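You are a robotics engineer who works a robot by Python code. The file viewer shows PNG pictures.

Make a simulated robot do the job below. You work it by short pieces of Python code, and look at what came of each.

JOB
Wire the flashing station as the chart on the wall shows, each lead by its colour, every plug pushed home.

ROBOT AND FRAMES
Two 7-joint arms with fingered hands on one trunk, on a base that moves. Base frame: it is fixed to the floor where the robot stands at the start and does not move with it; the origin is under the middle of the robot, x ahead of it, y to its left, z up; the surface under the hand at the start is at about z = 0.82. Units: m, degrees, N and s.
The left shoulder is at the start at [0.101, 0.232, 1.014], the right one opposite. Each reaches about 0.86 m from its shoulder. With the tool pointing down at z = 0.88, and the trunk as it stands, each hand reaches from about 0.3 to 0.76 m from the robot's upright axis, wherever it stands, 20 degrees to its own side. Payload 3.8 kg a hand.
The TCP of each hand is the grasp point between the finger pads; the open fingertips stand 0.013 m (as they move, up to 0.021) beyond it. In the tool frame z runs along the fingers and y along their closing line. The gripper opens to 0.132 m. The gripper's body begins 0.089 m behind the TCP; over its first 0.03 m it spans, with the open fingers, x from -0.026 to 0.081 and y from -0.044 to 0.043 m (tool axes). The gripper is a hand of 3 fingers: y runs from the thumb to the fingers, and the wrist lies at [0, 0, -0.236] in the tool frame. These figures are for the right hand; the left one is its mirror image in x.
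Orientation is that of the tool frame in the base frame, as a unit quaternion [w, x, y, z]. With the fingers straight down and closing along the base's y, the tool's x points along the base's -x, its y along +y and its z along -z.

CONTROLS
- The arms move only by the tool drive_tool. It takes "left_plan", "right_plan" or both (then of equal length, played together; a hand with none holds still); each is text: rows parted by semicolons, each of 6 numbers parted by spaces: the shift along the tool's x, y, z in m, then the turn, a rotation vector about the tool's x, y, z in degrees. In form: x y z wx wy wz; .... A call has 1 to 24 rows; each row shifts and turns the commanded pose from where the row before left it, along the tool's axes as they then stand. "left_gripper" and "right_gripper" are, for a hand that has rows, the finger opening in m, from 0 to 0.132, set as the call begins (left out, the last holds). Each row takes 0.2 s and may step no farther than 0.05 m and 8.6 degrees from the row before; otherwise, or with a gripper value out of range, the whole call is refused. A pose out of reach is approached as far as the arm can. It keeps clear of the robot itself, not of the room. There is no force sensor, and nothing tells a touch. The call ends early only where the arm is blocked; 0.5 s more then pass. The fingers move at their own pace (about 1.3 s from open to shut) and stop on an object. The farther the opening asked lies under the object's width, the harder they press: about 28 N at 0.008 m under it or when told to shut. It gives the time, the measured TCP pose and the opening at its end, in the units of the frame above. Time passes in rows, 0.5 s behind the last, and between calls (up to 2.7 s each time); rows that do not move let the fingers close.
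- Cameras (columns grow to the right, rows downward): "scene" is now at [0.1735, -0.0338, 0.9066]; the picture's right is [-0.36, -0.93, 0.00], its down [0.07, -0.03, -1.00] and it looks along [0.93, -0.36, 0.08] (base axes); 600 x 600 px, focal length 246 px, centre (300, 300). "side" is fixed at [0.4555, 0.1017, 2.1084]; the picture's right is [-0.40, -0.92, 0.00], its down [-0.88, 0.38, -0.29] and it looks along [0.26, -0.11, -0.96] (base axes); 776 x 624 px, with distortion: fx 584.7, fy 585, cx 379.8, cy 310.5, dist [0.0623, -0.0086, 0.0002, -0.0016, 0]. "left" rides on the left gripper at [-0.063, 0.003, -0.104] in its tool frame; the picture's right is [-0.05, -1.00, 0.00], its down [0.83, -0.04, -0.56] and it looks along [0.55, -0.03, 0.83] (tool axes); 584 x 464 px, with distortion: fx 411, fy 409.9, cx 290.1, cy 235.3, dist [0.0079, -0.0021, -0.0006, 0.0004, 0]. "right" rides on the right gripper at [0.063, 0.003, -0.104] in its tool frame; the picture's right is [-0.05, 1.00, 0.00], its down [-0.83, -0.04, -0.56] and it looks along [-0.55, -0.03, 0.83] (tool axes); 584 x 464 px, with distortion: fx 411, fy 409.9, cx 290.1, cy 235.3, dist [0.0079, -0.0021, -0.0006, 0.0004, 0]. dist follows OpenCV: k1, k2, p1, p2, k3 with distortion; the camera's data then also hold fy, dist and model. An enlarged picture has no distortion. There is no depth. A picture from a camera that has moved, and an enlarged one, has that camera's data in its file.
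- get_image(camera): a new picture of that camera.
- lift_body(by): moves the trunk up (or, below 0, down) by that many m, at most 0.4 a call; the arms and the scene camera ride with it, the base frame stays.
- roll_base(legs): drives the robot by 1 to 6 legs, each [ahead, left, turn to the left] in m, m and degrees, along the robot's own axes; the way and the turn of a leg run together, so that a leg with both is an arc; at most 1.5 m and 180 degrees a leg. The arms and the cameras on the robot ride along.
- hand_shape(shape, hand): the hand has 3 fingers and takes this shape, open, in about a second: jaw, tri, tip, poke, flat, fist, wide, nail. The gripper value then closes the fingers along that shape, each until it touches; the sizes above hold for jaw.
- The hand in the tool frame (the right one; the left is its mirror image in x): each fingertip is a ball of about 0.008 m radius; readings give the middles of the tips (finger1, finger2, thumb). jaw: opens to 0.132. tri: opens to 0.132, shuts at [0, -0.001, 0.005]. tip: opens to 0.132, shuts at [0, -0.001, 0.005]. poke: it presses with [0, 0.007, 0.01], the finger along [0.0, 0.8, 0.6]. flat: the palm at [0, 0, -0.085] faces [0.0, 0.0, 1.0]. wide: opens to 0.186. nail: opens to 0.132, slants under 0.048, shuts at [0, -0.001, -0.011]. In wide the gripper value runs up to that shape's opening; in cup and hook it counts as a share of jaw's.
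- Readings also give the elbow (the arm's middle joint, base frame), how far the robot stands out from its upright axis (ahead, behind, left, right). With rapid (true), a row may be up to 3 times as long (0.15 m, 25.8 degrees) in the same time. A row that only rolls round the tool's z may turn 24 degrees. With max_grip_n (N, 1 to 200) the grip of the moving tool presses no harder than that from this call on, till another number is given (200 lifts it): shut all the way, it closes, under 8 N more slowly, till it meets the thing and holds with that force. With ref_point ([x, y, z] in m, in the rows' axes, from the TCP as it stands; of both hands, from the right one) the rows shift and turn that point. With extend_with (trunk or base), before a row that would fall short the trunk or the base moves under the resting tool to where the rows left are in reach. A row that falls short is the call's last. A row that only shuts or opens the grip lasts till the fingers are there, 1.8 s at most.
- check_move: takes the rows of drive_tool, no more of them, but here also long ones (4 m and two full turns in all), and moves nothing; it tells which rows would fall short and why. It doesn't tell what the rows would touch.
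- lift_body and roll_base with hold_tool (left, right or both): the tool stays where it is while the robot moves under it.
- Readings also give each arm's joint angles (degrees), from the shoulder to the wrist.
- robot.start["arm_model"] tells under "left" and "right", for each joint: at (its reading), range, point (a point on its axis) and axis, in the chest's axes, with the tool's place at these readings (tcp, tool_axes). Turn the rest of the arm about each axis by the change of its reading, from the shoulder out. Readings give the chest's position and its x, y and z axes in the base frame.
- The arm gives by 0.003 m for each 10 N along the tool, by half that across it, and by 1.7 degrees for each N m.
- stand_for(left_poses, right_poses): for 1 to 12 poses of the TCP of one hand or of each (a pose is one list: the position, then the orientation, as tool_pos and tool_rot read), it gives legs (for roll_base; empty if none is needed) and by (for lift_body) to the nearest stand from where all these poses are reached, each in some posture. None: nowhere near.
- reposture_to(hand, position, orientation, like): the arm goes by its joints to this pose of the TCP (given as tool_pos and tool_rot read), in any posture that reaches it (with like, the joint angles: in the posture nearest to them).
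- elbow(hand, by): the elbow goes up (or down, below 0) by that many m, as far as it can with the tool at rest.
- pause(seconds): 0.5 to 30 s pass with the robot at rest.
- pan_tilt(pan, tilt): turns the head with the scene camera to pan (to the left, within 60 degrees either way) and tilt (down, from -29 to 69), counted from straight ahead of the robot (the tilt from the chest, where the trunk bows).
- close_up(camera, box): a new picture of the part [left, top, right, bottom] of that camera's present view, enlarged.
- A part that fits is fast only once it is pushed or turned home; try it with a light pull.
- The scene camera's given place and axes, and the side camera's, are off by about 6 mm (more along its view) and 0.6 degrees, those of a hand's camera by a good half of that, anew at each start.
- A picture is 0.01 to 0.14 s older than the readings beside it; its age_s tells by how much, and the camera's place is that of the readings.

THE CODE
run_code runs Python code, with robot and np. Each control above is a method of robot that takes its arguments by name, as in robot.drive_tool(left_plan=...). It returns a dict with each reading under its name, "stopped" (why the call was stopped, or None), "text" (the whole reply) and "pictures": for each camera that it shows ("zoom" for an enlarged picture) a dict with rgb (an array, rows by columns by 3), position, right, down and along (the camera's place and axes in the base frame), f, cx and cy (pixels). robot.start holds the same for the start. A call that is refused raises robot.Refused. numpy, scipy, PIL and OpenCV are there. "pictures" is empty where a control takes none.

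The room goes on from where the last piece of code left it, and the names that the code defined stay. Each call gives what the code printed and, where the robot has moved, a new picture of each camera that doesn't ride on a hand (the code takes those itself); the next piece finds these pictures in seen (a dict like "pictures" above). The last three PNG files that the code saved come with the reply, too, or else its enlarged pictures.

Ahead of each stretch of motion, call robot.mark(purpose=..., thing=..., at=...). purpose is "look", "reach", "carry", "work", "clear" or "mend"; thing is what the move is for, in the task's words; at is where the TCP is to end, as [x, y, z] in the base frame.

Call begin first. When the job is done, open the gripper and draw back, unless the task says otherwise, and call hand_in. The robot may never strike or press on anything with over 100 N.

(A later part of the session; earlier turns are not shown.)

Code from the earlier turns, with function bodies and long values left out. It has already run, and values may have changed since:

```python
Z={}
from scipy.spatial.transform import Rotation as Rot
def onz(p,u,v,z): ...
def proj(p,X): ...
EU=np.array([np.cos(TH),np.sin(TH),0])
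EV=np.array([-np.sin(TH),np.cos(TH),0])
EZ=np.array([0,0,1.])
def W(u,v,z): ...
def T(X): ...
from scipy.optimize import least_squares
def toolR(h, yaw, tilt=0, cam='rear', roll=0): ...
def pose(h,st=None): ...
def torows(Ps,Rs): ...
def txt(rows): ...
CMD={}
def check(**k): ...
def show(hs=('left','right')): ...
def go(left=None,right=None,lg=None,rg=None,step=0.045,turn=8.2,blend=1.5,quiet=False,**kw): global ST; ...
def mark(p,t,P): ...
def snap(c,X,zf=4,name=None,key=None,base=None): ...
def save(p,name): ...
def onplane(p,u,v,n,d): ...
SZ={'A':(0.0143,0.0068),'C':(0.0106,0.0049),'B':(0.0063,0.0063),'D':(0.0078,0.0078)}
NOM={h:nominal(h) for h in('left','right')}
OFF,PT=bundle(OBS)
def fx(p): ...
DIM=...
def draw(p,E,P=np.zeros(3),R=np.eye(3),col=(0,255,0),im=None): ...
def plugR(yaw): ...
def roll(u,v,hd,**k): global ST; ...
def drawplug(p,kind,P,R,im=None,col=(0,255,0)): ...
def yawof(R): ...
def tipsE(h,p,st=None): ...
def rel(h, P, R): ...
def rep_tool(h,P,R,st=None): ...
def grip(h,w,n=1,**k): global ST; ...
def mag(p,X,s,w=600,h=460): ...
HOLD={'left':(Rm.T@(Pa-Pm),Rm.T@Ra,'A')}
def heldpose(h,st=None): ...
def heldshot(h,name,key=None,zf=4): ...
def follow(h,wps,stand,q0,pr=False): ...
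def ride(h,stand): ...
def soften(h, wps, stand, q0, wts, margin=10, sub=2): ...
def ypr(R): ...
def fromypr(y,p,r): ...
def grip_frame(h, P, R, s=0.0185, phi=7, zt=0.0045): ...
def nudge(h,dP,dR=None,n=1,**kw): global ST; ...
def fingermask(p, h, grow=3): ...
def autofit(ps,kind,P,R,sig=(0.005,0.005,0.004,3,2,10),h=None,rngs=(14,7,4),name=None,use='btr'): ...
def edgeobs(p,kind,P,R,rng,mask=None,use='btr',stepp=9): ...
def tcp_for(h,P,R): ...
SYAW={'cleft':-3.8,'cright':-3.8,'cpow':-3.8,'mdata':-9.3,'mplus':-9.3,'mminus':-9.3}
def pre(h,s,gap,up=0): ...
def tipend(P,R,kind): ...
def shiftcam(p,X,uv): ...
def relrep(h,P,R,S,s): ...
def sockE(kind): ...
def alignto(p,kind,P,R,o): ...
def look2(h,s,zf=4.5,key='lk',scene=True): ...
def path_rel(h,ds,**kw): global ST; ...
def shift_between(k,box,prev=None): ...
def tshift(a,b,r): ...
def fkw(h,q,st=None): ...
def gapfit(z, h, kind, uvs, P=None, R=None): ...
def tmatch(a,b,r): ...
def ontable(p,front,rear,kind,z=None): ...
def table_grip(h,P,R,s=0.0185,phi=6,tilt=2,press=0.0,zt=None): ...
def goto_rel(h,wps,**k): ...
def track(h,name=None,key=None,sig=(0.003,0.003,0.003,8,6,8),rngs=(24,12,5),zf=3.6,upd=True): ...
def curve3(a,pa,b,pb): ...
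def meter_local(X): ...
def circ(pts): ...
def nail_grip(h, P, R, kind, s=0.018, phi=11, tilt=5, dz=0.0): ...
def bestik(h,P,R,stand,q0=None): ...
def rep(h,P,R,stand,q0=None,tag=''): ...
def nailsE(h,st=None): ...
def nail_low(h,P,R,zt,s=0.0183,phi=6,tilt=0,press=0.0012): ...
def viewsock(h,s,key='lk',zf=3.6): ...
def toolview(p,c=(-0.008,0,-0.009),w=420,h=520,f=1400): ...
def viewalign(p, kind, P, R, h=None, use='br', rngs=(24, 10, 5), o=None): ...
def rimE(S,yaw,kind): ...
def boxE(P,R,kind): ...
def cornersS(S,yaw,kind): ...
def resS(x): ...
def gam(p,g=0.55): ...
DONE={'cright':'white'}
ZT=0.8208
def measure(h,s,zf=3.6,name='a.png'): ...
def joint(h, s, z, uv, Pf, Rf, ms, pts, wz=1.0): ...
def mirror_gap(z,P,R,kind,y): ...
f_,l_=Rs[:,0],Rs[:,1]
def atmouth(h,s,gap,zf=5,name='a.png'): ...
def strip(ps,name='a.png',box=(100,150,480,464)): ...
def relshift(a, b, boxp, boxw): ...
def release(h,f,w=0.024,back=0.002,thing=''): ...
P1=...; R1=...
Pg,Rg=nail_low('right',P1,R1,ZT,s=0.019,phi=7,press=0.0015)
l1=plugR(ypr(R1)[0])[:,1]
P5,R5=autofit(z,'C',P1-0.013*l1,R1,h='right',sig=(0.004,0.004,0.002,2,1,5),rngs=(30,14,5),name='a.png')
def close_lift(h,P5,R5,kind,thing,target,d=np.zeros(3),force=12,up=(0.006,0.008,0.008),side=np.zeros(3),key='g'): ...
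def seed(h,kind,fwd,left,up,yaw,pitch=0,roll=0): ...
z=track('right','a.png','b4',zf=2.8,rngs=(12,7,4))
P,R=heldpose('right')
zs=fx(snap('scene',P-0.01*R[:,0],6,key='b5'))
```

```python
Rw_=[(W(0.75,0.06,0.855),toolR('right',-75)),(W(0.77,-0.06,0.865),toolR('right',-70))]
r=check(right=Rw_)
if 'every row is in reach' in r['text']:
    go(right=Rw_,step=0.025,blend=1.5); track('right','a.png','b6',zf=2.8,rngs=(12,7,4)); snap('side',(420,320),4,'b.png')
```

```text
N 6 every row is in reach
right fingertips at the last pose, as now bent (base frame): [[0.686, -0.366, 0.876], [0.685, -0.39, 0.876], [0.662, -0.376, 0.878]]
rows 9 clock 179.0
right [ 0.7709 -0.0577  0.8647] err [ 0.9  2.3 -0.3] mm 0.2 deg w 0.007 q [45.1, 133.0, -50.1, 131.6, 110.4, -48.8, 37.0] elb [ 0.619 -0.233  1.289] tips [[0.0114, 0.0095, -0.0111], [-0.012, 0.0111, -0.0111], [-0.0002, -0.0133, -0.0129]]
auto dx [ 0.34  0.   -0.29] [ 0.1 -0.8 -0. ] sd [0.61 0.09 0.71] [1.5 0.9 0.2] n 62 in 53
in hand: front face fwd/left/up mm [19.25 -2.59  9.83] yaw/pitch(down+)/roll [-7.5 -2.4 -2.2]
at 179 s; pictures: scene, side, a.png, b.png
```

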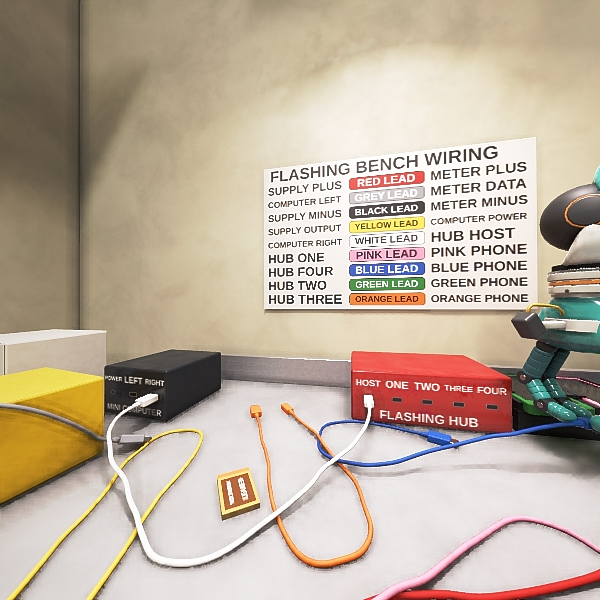

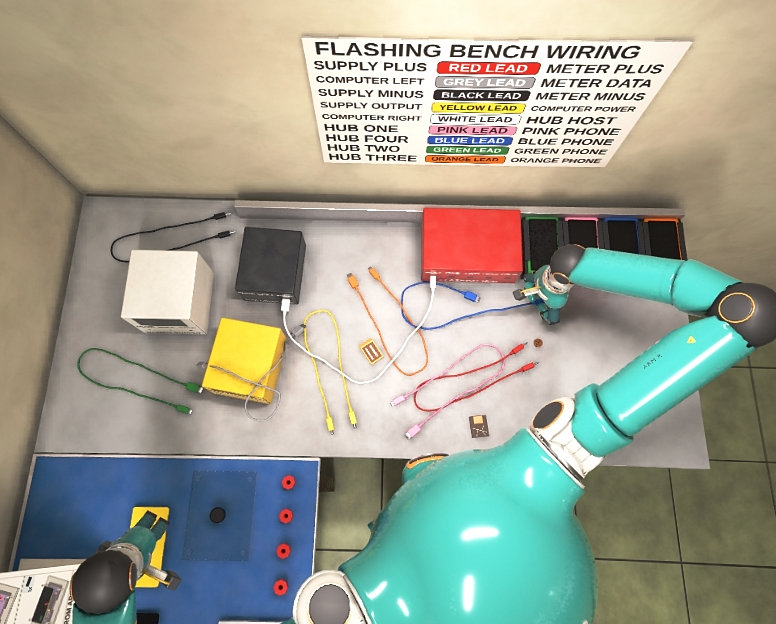

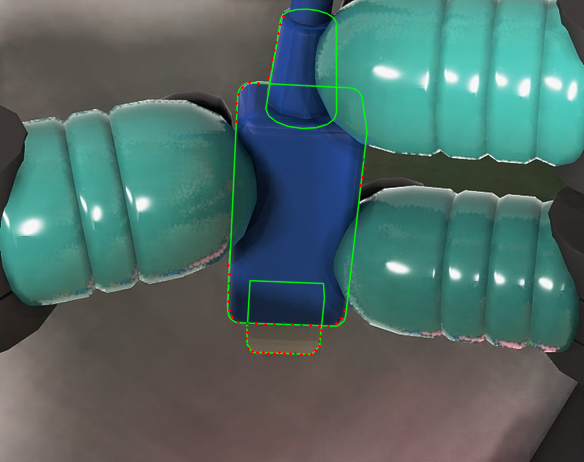

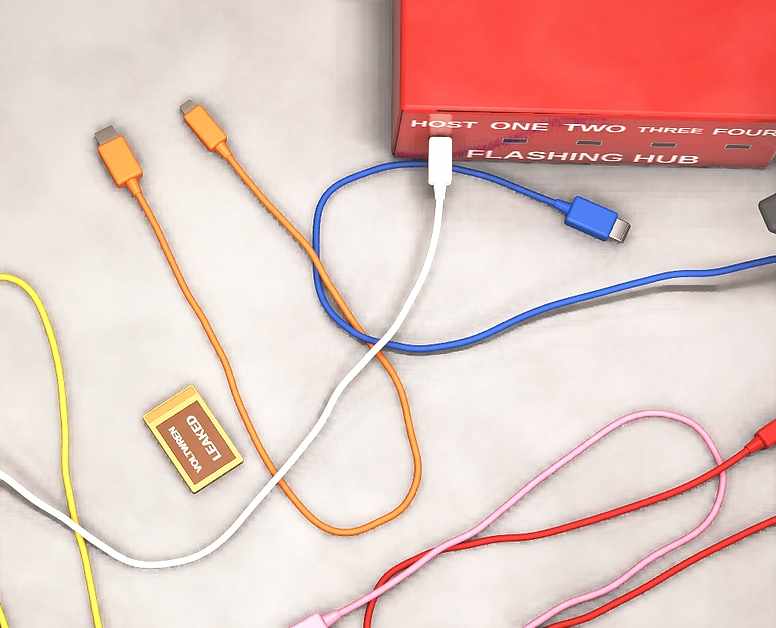

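```python
roll(0.29,0.055,21); show(('right',))
track('right',None,'b7',zf=2.8,rngs=(12,7,4))
def unbias(h,up):
    p,r,k=HOLD[h]; c=NOM[h][0]; t=(-up/1000-c[2])/(p[2]-c[2]); HOLD[h]=(c+(p-c)*t,r,k); print('hold',(HOLD[h][0]*1000).round(1))
unbias('right',8.2)
for s in ('host','one','two','three','four'): PT[s]=PT[s]+0.002*EU+0.002*EV
for s in ('pgreen','ppink','pblue','porange'): PT[s]=PT[s]+0.001*EU+0.001*EV
Pp,Rp=pre('right','pblue',0.007)
Rw_=[(W(0.755,-0.262,0.868),toolR('right',-40)),(Pp-0.025*EU+0.008*EZ,Rp),(Pp-0.008*EU,Rp,0.02),(Pp,Rp,0.01)]
r=check(right=Rw_)
if 'every row is in reach' in r['text']:
    go(right=Rw_,step=0.035,blend=1.2); ST=robot.pan_tilt(pan=-45,tilt=0)
    z,zs,Pf,Rf,uv,X,im=measure('right','pblue'); m=mag(zs,Pf-0.004*Rf[:,0],2.2,760,520); save(m,'c.png'); snap('side',(450,320),3.5,'b.png')
```

```text
base [ 0.293  0.056 20.3  ] None
right [ 0.73   -0.2547  0.8644]  w 0.007 q [45.2, 133.0, -50.2, 131.6, 110.5, -48.7, 37.0] elb [ 0.538 -0.384  1.289] tips [[0.0114, 0.0095, -0.0111], [-0.012, 0.0111, -0.0111], [-0.0002, -0.0133, -0.0129]]
auto dx [ 0.14  0.11 -0.18] [1.  0.3 0. ] sd [0.56 0.09 0.67] [1.5 0.9 0.2] n 62 in 59
in hand: front face fwd/left/up mm [19.4  -2.51  9.66] yaw/pitch(down+)/roll [-7.5 -2.1 -1.2]
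hold [-20.7  -2.6  -8.2]
N 15 every row is in reach
right fingertips at the last pose, as now bent (base frame): [[0.603, -0.554, 0.865], [0.626, -0.561, 0.865], [0.608, -0.58, 0.867]]
rows 15 clock 184.1
right [ 0.7924 -0.26    0.8546] err [-0.6 -0.9  1. ] mm 0.2 deg w 0.0069 q [53.3, 118.3, -51.1, 116.1, 108.7, -63.0, -59.5] elb [ 0.574 -0.41   1.223] tips [[0.0114, 0.0095, -0.0111], [-0.012, 0.0111, -0.0111], [-0.0002, -0.0133, -0.0129]]
auto dx [ 0.36 -0.41  0.02] [-1.1  0.  -1.3] sd [0.2 0.1 0.2] [1.1 1.  0.4] n 33 in 29
in hand: front face fwd/left/up mm [20.98 -3.06  8.24] yaw/pitch(down+)/roll [-8.8 -2.1 -2.2]
socket px [283.7 352.9] [ 0.8281 -0.26    0.8624] score 1.83
socket from tip: ahead/left/up mm [7.16 0.7  0.25] plug yaw/pitch/roll [-1.3  0.1 -1.3]
at 185 s; pictures: scene, side, a.png, c.png, b.png
```

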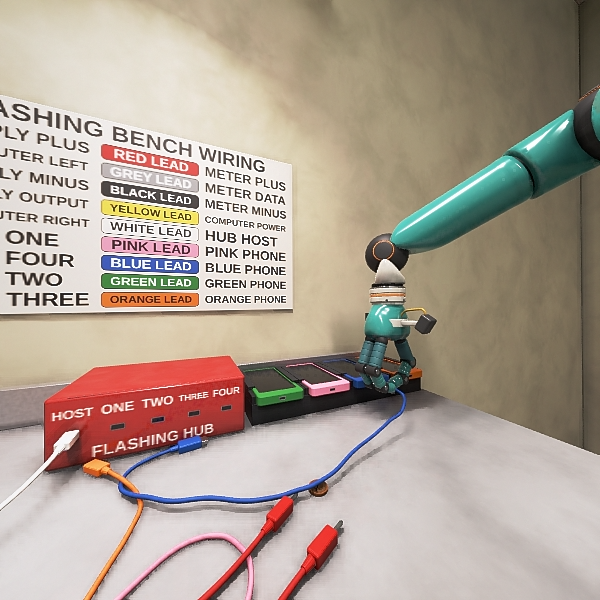

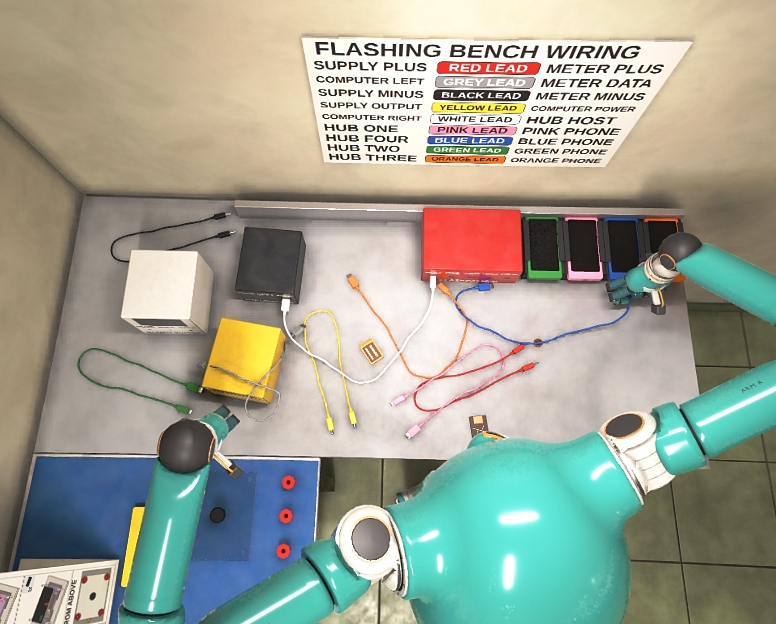

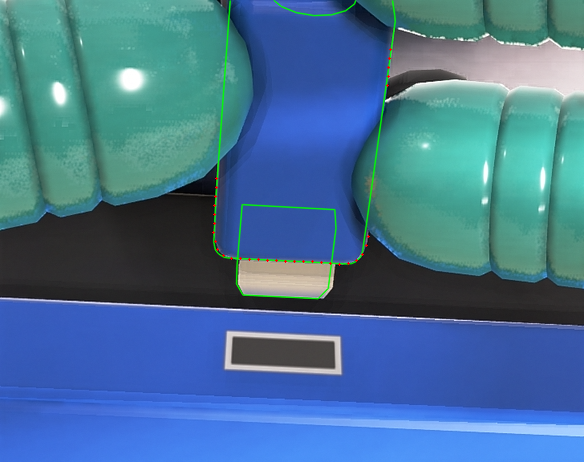

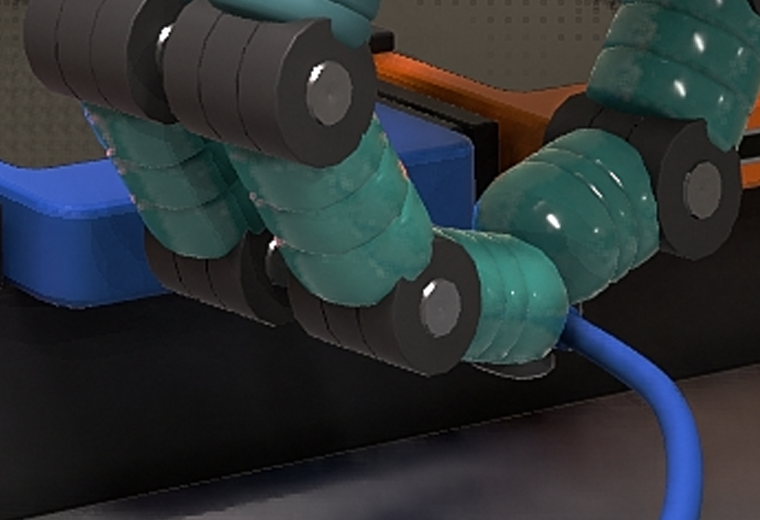

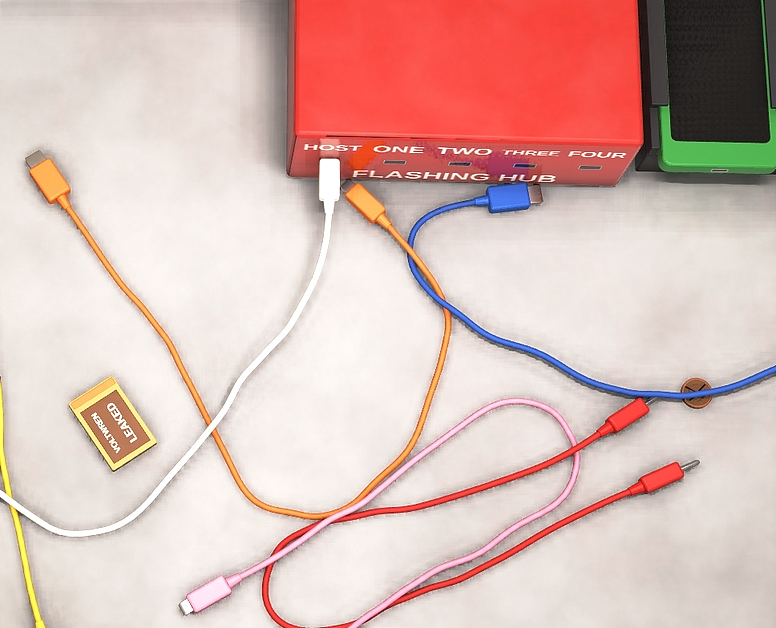

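```python
def rimfit(z,uv,s,kind,C0=None,pr=True):
    # sub-pixel fit of the light rim: position in 3D from its size in the picture
    yaw=SYAW.get(s,0); Rs=plugR(yaw); w,h=SZ[kind]; S=onplane(z,*uv,Rs[:,0],Rs[:,0]@(PT[s] if C0 is None else C0))
    g=z['rgb'].astype(np.float32).min(2); from scipy.ndimage import map_coordinates
    def ring(S,t):
        if kind in 'AC':
            a=w/2-0.00033; b=h/2-0.00033
            pts=[(sg*a,v*b,sg,0) for sg in(-1,1) for v in np.linspace(-0.6,0.6,5)]+[(u*a,sg*b,0,sg) for sg in(-1,1) for u in np.linspace(-0.8,0.8,7)]
        else: pts=[((w/2-0.00033)*np.cos(q),(w/2-0.00033)*np.sin(q),np.cos(q),np.sin(q)) for q in np.linspace(0,2*np.pi,24,endpoint=False)]
        return np.array([[S+(p[0]+p[2]*x)*Rs[:,1]+(p[1]+p[3]*x)*EZ for x in t] for p in pts])
    t=np.linspace(-0.0009,0.0009,37)
    for it in range(3):
        G=ring(S,t); UV=proj(z,G.reshape(-1,3)).reshape(len(G),len(t),2); V=map_coordinates(g,[UV[...,1],UV[...,0]],order=1,mode='nearest')
        base=np.maximum(V[:,:4].mean(1),V[:,-4:].mean(1))[:,None]; Wt=np.clip(V-(base+V.max(1,keepdims=True))/2,0,None); amp=V.max(1)-base[:,0]; ok=amp>0.4*np.median(amp)
        ok&=Wt.sum(1)>0; obs=(UV*Wt[...,None]).sum(1)[ok]/Wt.sum(1)[ok,None]; nrm=(UV[:,-1]-UV[:,0])[ok]; nrm/=np.linalg.norm(nrm,axis=1)[:,None]
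        f=least_squares(lambda x:((proj(z,ring(S+x,[0])[:,0])[ok]-obs)*nrm).sum(1),np.zeros(3),x_scale=1e-3,loss='soft_l1',f_scale=0.5); S=S+f.x
    if pr: print('rim by size',T(S).round(4),'n',ok.sum(),'rms %.2f'%np.sqrt((f.fun**2).mean()))
    return S
Sr=rimfit(z,uv,'pblue','C'); relrep('right',Pf,Rf,Sr,'pblue')
def approach(h,s,Pf,Rf,d,gap=0.0012,thing=''):
    # d: socket from tip (ahead,left,up); squares the plug and stops gap before the mouth
    Rs=plugR(SYAW.get(s,0)); k=HOLD[h][2]; Pm,Rm=pose(h); HOLD[h]=(Rm.T@(Pf-Pm),Rm.T@Rf,k); S=tipend(Pf,Rf,k)+Rs@np.array(d); Lt=DIM[k]['Lt']
    mark('work',thing,tcp_for(h,S,Rs)[0])
    w=[rel(h,*tcp_for(h,S-(Lt+g)*Rs[:,0],Rs)) for g in ((gap+d[0])/2,gap)]
    Pc,Rc=CMD[h]; Ps=np.array([Pc,w[0][0],w[1][0]]); Rr=np.array([Rc,w[0][1],w[1][1]])
    global ST
    ST=robot.drive_tool(**{h+'_plan':txt(torows(Ps,Rr))}); CMD[h]=w[1]; show((h,)); return S
Z['pb0']=z
S=approach('right','pblue',Pf,Rf,[0.0083,0.0007,-0.0009],thing='blue lead, small plug into the blue phone')
za,zs,P,R,d=atmouth('right','pblue',0.0012)
```

```text
rim by size [ 0.8245 -0.2602  0.8661] n 24 rms 0.09
socket from tip: ahead/left/up mm [3.48 0.46 3.98] plug yaw/pitch/roll [-1.3  0.1 -1.3]
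right [ 0.8003 -0.2591  0.8531] err [ 0.2 -0.2  0.5] mm 0.2 deg w 0.0069 q [53.5, 117.5, -51.5, 113.9, 110.1, -62.6, -63.2] elb [ 0.582 -0.41   1.22 ] tips [[0.0114, 0.0095, -0.0111], [-0.012, 0.0111, -0.0111], [-0.0002, -0.0133, -0.0129]]
shift [ 0.8 -1.2] n 44 in 37
score 1.22
socket from tip: ahead/left/up mm [ 1.2  -0.   -0.75] plug yaw/pitch/roll [0.1 0.  0.2]
at 186 s; pictures: scene, side, a.png
```

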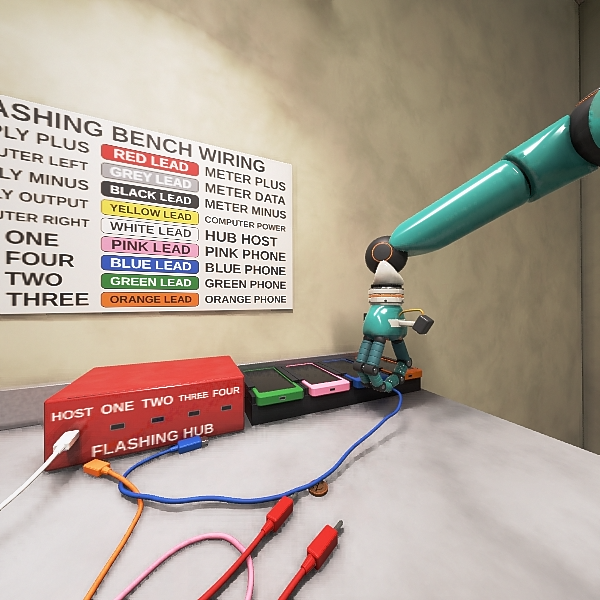

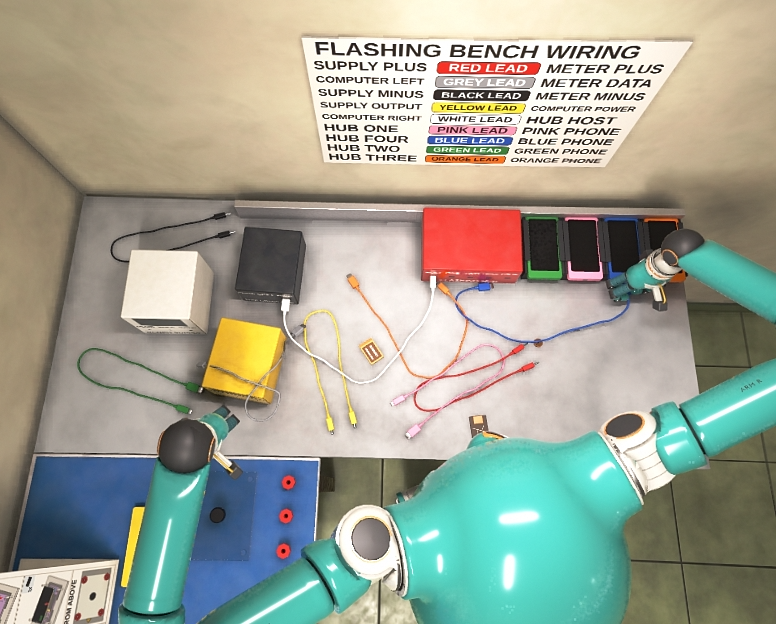

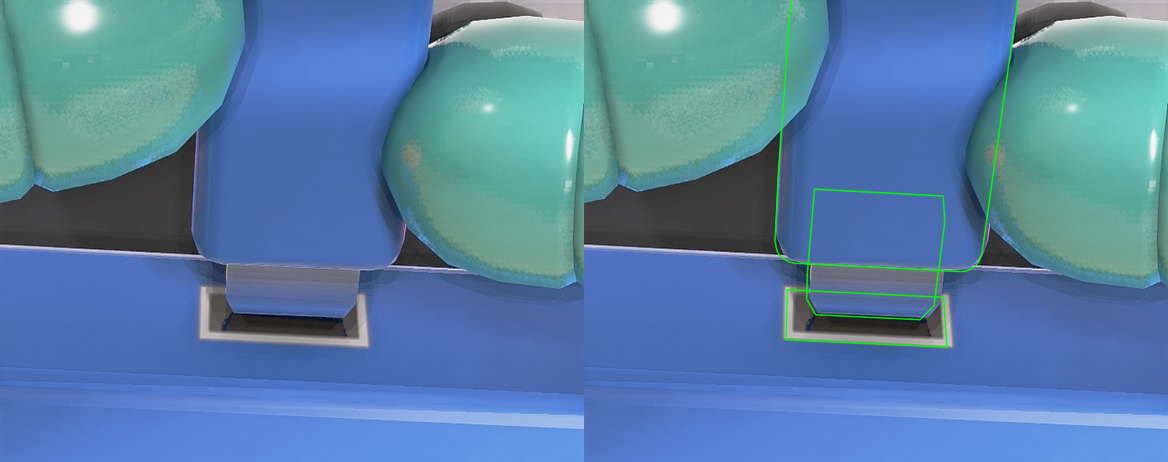

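```python
Sr=rimfit(za,proj(za,tipend(P,R,'C')+0.0004*R[:,0]),'pblue','C',C0=tipend(P,R,'C')); relrep('right',P,R,Sr,'pblue')
path_rel('right',[0.002*f_,0.003*f_,0.003*f_,0.0035*f_]); show(('right',))
z0,zs=viewsock('right','pblue',zf=4); save(gam(z0,0.8),'a.png')
```

```text
rim by size [ 0.8243 -0.2597  0.8659] n 17 rms 0.17
socket from tip: ahead/left/up mm [-4.52 -0.49  5.41] plug yaw/pitch/roll [0.1 0.  0.2]
right [ 0.8062 -0.2593  0.8533] err [-5.4 -0.5  0.7] mm 0.4 deg w 0.0068 q [53.7, 115.9, -50.8, 112.1, 109.7, -64.1, -63.5] elb [ 0.584 -0.413  1.215] tips [[0.0114, 0.0095, -0.0111], [-0.012, 0.0111, -0.0111], [-0.0002, -0.0133, -0.0129]]
at 187 s; pictures: scene, side, a.png
```

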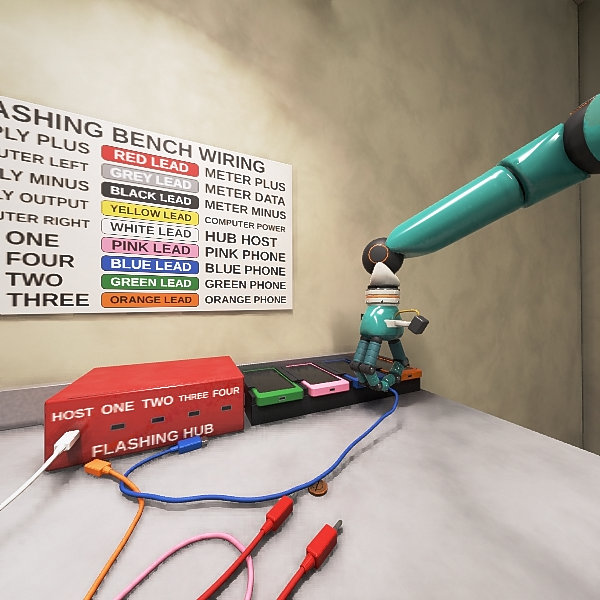

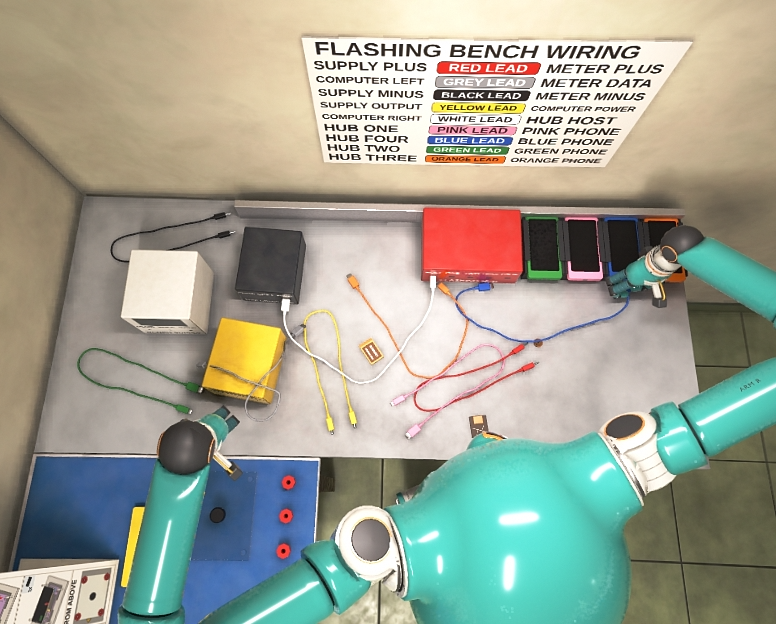

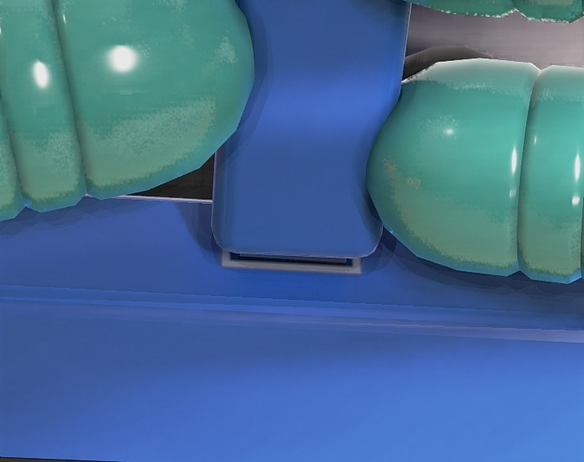

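```python
za=viewalign(z0,'C',*heldpose('right'),'right','b'); g=gapfit(za,'right','C',[(222,267),(362,273)])
path_rel('right',[(g+0.001)/2*f_]*2); show(('right',))
z1,zs=viewsock('right','pblue',zf=4); save(gam(z1,0.8),'a.png')
```

```text
shift [0.1 2.7] n 38 in 31
gap mm 1.69 [ 0.5 -0.5]
right [ 0.81   -0.26    0.8522] err [-4.3 -1.2 -0.4] mm 0.4 deg w 0.0068 q [53.8, 115.4, -50.5, 111.6, 109.5, -64.6, -63.4] elb [ 0.586 -0.408  1.214] tips [[0.0114, 0.0095, -0.0111], [-0.012, 0.0111, -0.0111], [-0.0002, -0.0133, -0.0129]]
at 188 s; pictures: scene, side, a.png
```

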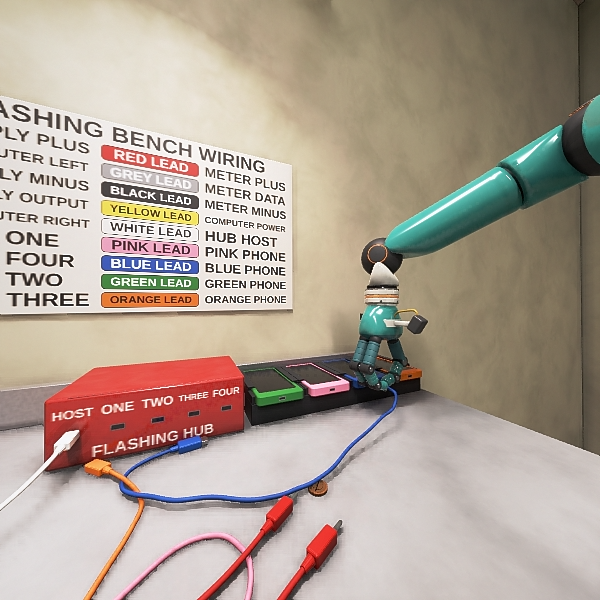

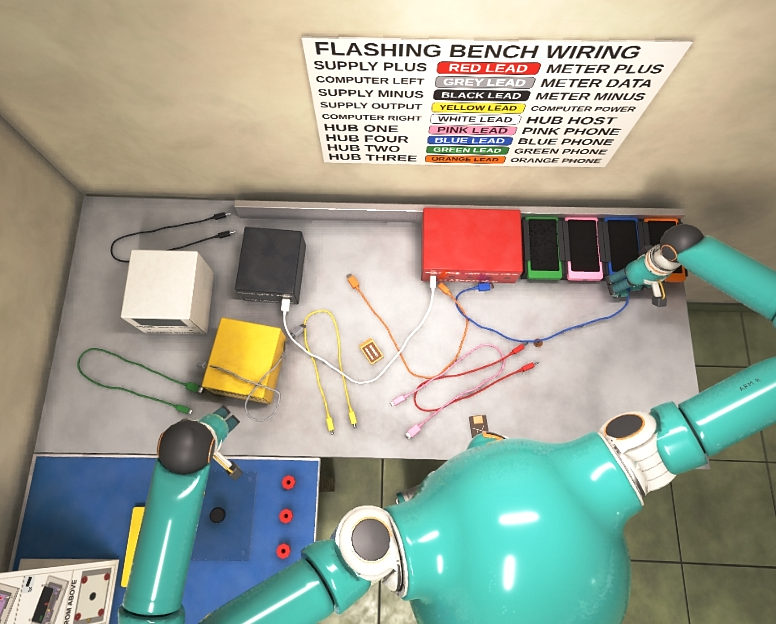

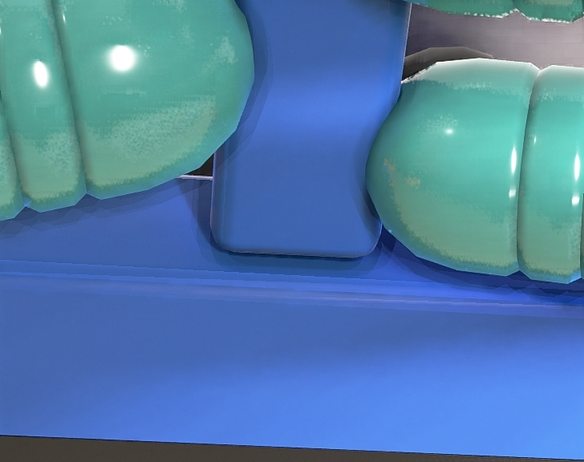

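```python
path_rel('right',[0.002*f_]); show(('right',)); z2,zs1=viewsock('right','pblue',zf=4)
path_rel('right',[-0.0045*f_,-0.004*f_]); show(('right',)); z3,zs2=viewsock('right','pblue',zf=4)
strip([z1,z2,z3]); bp,bw=(205,225,350,262),(20,420,560,460); print(relshift(z1,z2,bp,(30,400,540,450)),relshift(z1,z3,bp,(30,400,540,450)))
```

```text
right [ 0.8101 -0.2601  0.8521] err [-6.2 -1.2 -0.5] mm 0.4 deg w 0.0068 q [53.8, 115.3, -50.5, 111.5, 109.5, -64.7, -63.4] elb [ 0.589 -0.408  1.21 ] tips [[0.0114, 0.0095, -0.0111], [-0.012, 0.0111, -0.0111], [-0.0002, -0.0133, -0.0129]]
right [ 0.8082 -0.2586  0.8536] err [0.4 0.3 1. ] mm 0.3 deg w 0.0066 q [53.6, 116.3, -50.7, 112.5, 109.7, -63.7, -63.2] elb [ 0.583 -0.412  1.213] tips [[0.0114, 0.0095, -0.0111], [-0.012, 0.0111, -0.0111], [0.0005, -0.0139, -0.0116]]
[(np.int64(0), np.int64(-1), 0.99), (np.int64(21), np.int64(0), 1.0)] [(np.int64(-3), np.int64(0), 0.98), (np.int64(-30), np.int64(-4), 1.0)]
at 189 s; pictures: scene, side, a.png
```

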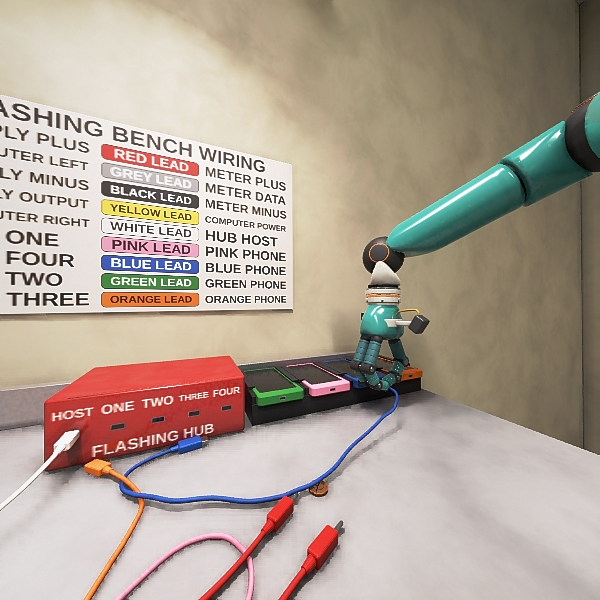

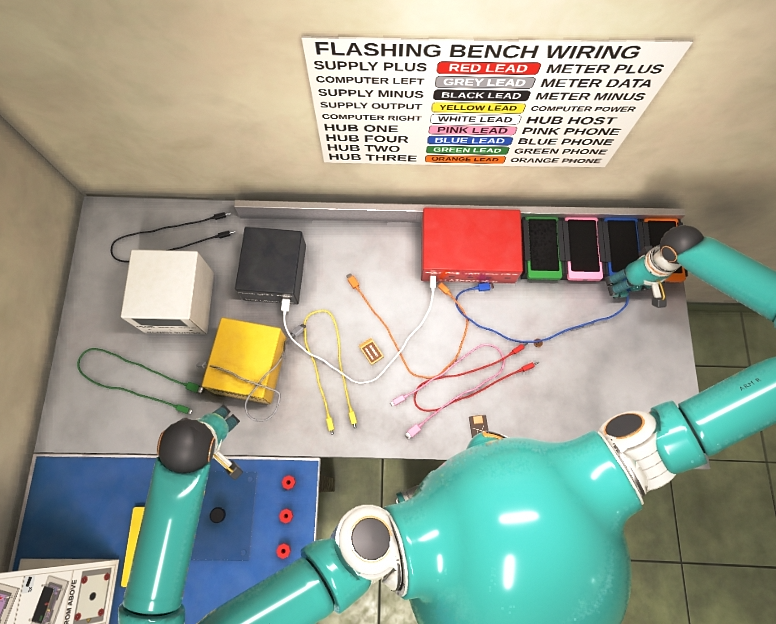

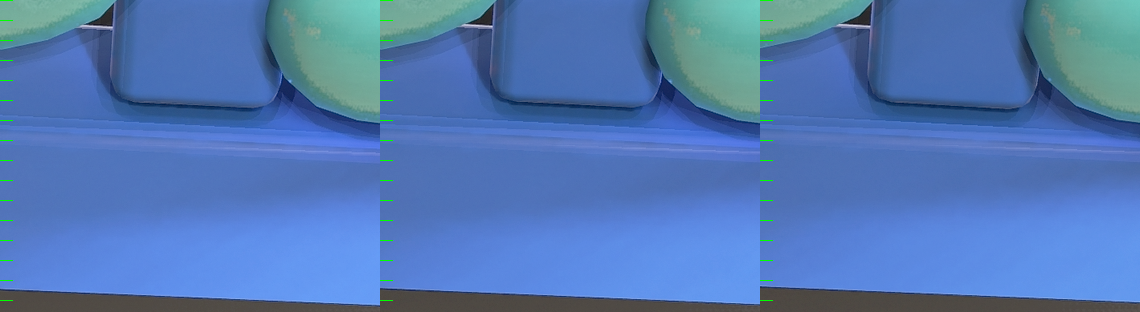

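```python
path_rel('right',[-0.002*f_]); show(('right',)); z4,_=viewsock('right','pblue',zf=4); strip([z1,z3,z4],'c.png')
a=fx(snap('side',(470,305),6,'a.png','b8')); b=fx(snap('scene',(150,462),3.6,'b.png','b9'))
```

```text
right [ 0.8055 -0.26    0.8536] err [-0.3 -1.1  1. ] mm 0.2 deg w 0.0066 q [53.5, 116.6, -50.9, 112.8, 109.9, -63.4, -63.4] elb [ 0.585 -0.409  1.216] tips [[0.0114, 0.0095, -0.0111], [-0.012, 0.0111, -0.0111], [0.0005, -0.0139, -0.0116]]
at 189 s; pictures: scene, side, c.png, a.png, b.png
```

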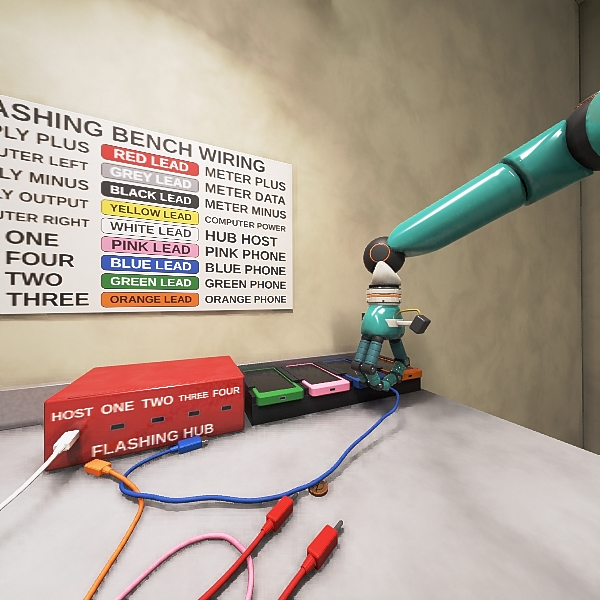

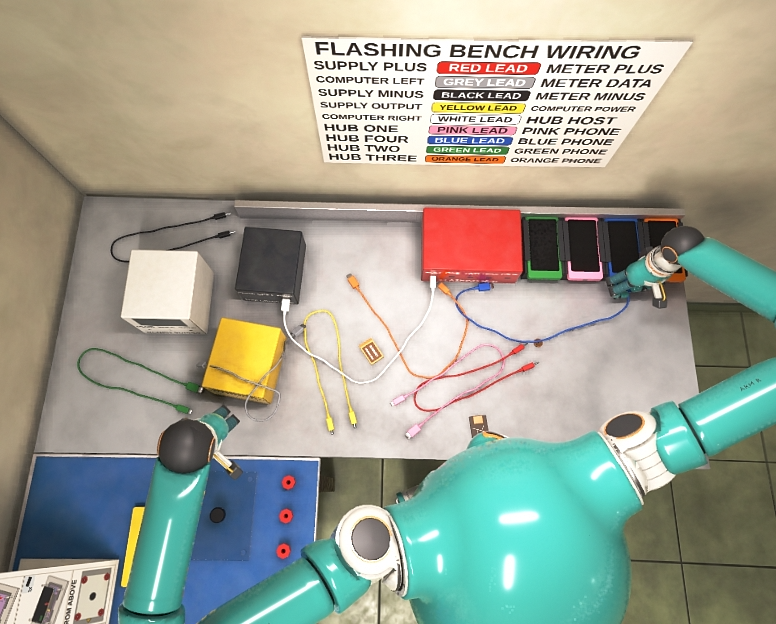

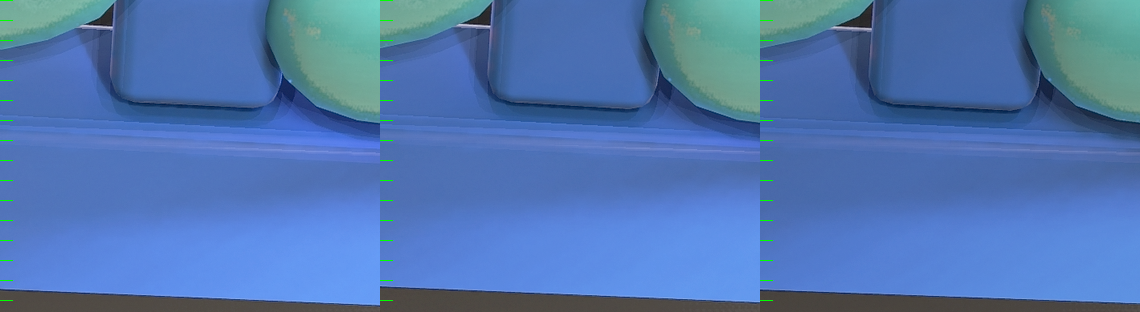

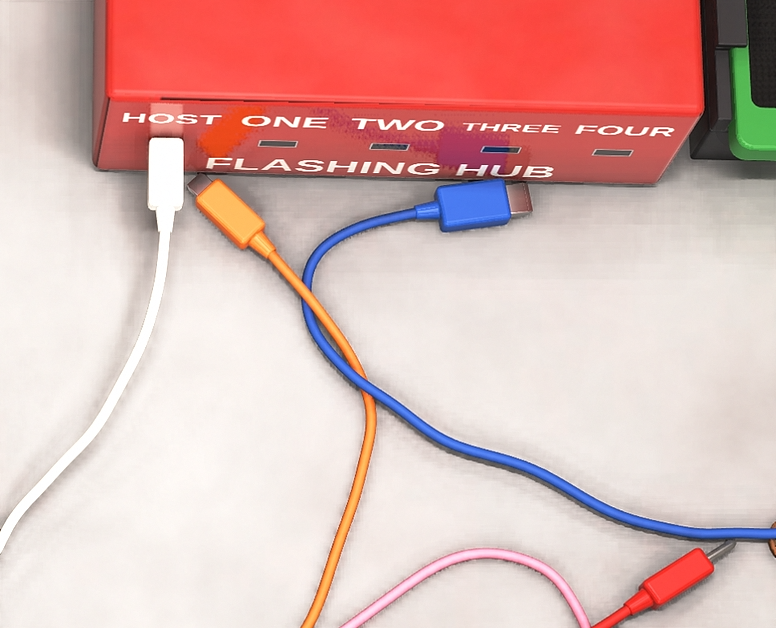

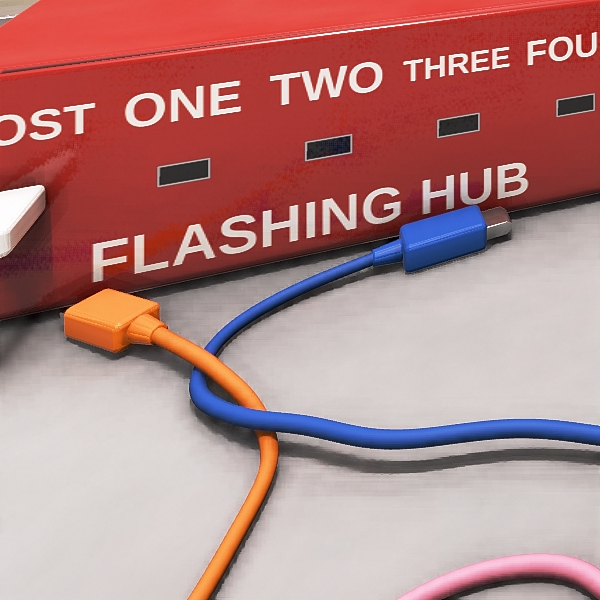

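```python
DONE['pblue']='blue'
P0,R0=ontable(a,(507,199),(439,205),'A',ZT)
PA,RA=autofit([a,b],'A',P0,R0,sig=(0.004,0.004,0.002,20,5,8),rngs=(12,7,4),name='a.png'); print(T(PA),ypr(RA),T(PA-0.026*RA[:,0]))
P0,R0=ontable(a,(205,191),(254,238),'C',ZT)
PO,RO=autofit([a,b],'C',P0,R0,sig=(0.004,0.004,0.002,10,5,8),rngs=(12,7,4),name='b.png'); print(T(PO),ypr(RO))
G=curve3(a,[(410,212),(350,232),(310,275),(318,340),(365,385),(445,442),(520,466),(610,507)],b,[(375,260),(300,289),(240,320),(200,365),(197,392),(225,414),(270,422),(370,438),(460,430),(520,426),(600,433)])
print('hub foot',T(onz(a,400,179,ZT)),T(onz(b,550,211,ZT)))
```

```text
auto dx [-0.08  0.35  0.61] [3.1 0.2 1.7] sd [0.25 0.39 0.38] [2.7 1.2 1.3] n 87 in 70
[0.8204 0.0378 0.8264] [-81.8059   0.1616   3.1262] [0.8167 0.0636 0.8265]
auto dx [ 0.58 -0.9   0.55] [-3.6 -0.2  1.4] sd [0.47 0.4  0.66] [4.9 2.  1.1] n 62 in 46
[0.8224 0.1533 0.8258] [46.2263 -0.2028 -3.553 ]
[0.8159 0.0742 0.8255] 1.5
[0.8074 0.0974 0.825 ] 0.5
[0.7899 0.1131 0.8245] 0.6
[0.761  0.1117 0.834 ] 0.2
[0.7457 0.0933 0.827 ] 0.6
[0.723  0.0642 0.83  ] 1.5
[0.7144 0.0362 0.8295] 0.8
[0.6988 0.0034 0.831 ] 49.7
hub foot [0.8309 0.077  0.8208] [0.832  0.0132 0.8208]
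at 189 s; pictures: a.png, b.png
```

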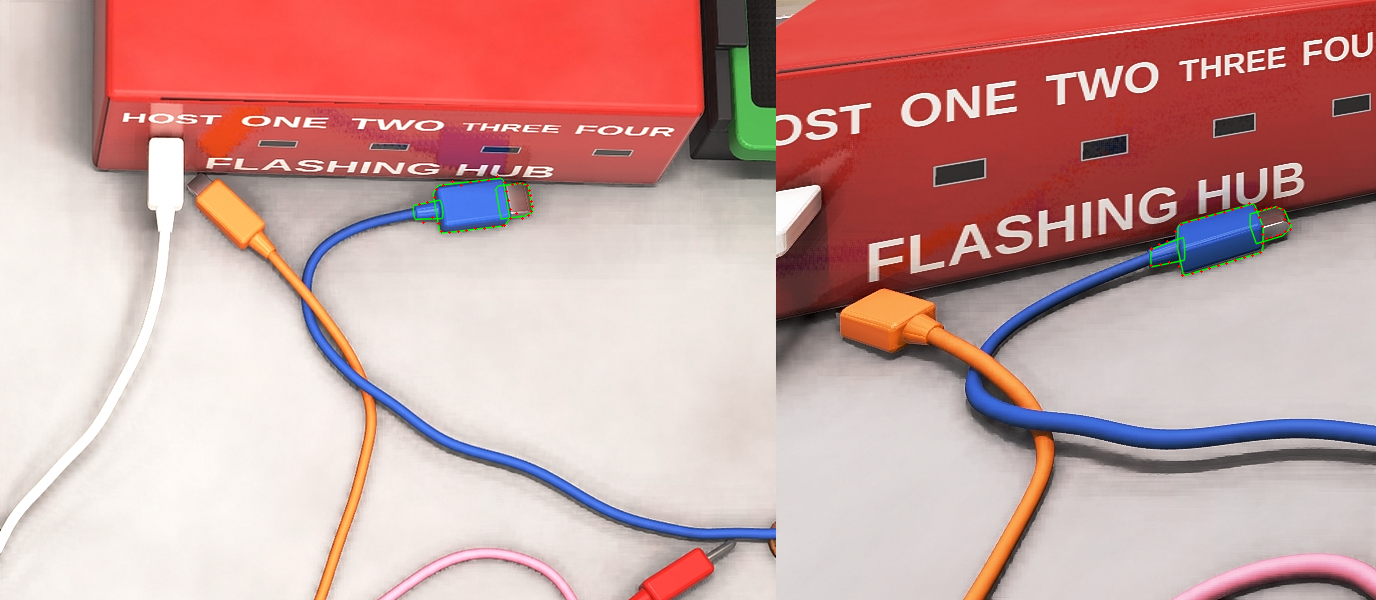

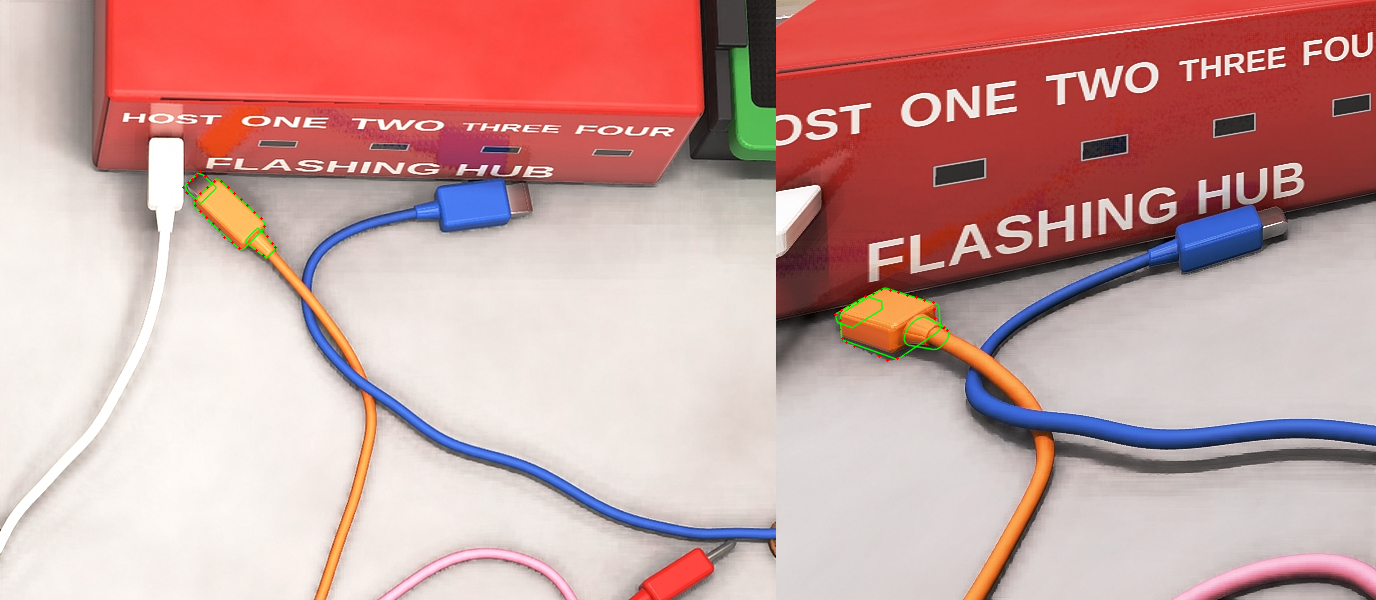

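```python
def by_point(Rt,ptool,X): return X-Rt@np.array(ptool)
Rd=toolR('right',0,12); Xn=PA-0.016*RA[:,0]-0.0008*EU; Xn[2]=ZT+0.0099; Pd=by_point(Rd,(-0.012,0.020,-0.003),Xn); print(T(Pd))
Pc,Rc=CMD['right']; path_rel('right',[0.004*f_]); 
Pc,Rc=release('right',f_,0.024,back=-0.001,thing='blue lead, small plug')
Rw_=[(Pc+0.022*EZ-0.002*f_,Rc,0.015),(Pc+0.045*EZ-0.025*f_+0.03*EV,Rc),(Pd+0.05*EZ-0.015*EU-0.05*EV,Rd),(Pd+0.014*EZ-0.003*EU,Rd,0.025)]
r=check(right=Rw_)
if 'every row is in reach' in r['text']:
    mark('reach','blue lead, large plug',Pd)
    go(right=Rw_,blend=1)
    z=fx(snap('right',PA-0.013*RA[:,0],1.8,key='b10')); save(draw(z,tipsE('right',z)+nailsE('right'),im=drawplug(z,'A',PA,RA)),'a.png')
    zs=fx(snap('scene',PA+0.012*EZ,5,key='b11')); save(draw(zs,nailsE('right'),im=drawplug(zs,'A',PA,RA)),'b.png'); snap('scene',PT['pblue'],6,'c.png')
```

```text
[0.8062 0.0337 0.8253]
N 12 every row is in reach
right fingertips at the last pose, as now bent (base frame): [[0.739, -0.282, 0.848], [0.761, -0.292, 0.853], [0.733, -0.324, 0.851]]
rows 11 clock 194.0
right [0.8029 0.0342 0.8388] err [-0.3  0.6 -0.5] mm 0.2 deg w 0.0227 q [77.8, 63.7, -50.5, 121.8, 69.0, -97.8, 1.3] elb [ 0.74  -0.263  1.036] tips [[0.0129, 0.0197, -0.0099], [-0.0108, 0.0196, -0.0108], [-0.0003, -0.0211, -0.012]]
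at 194 s; pictures: scene, side, a.png, b.png, c.png
```

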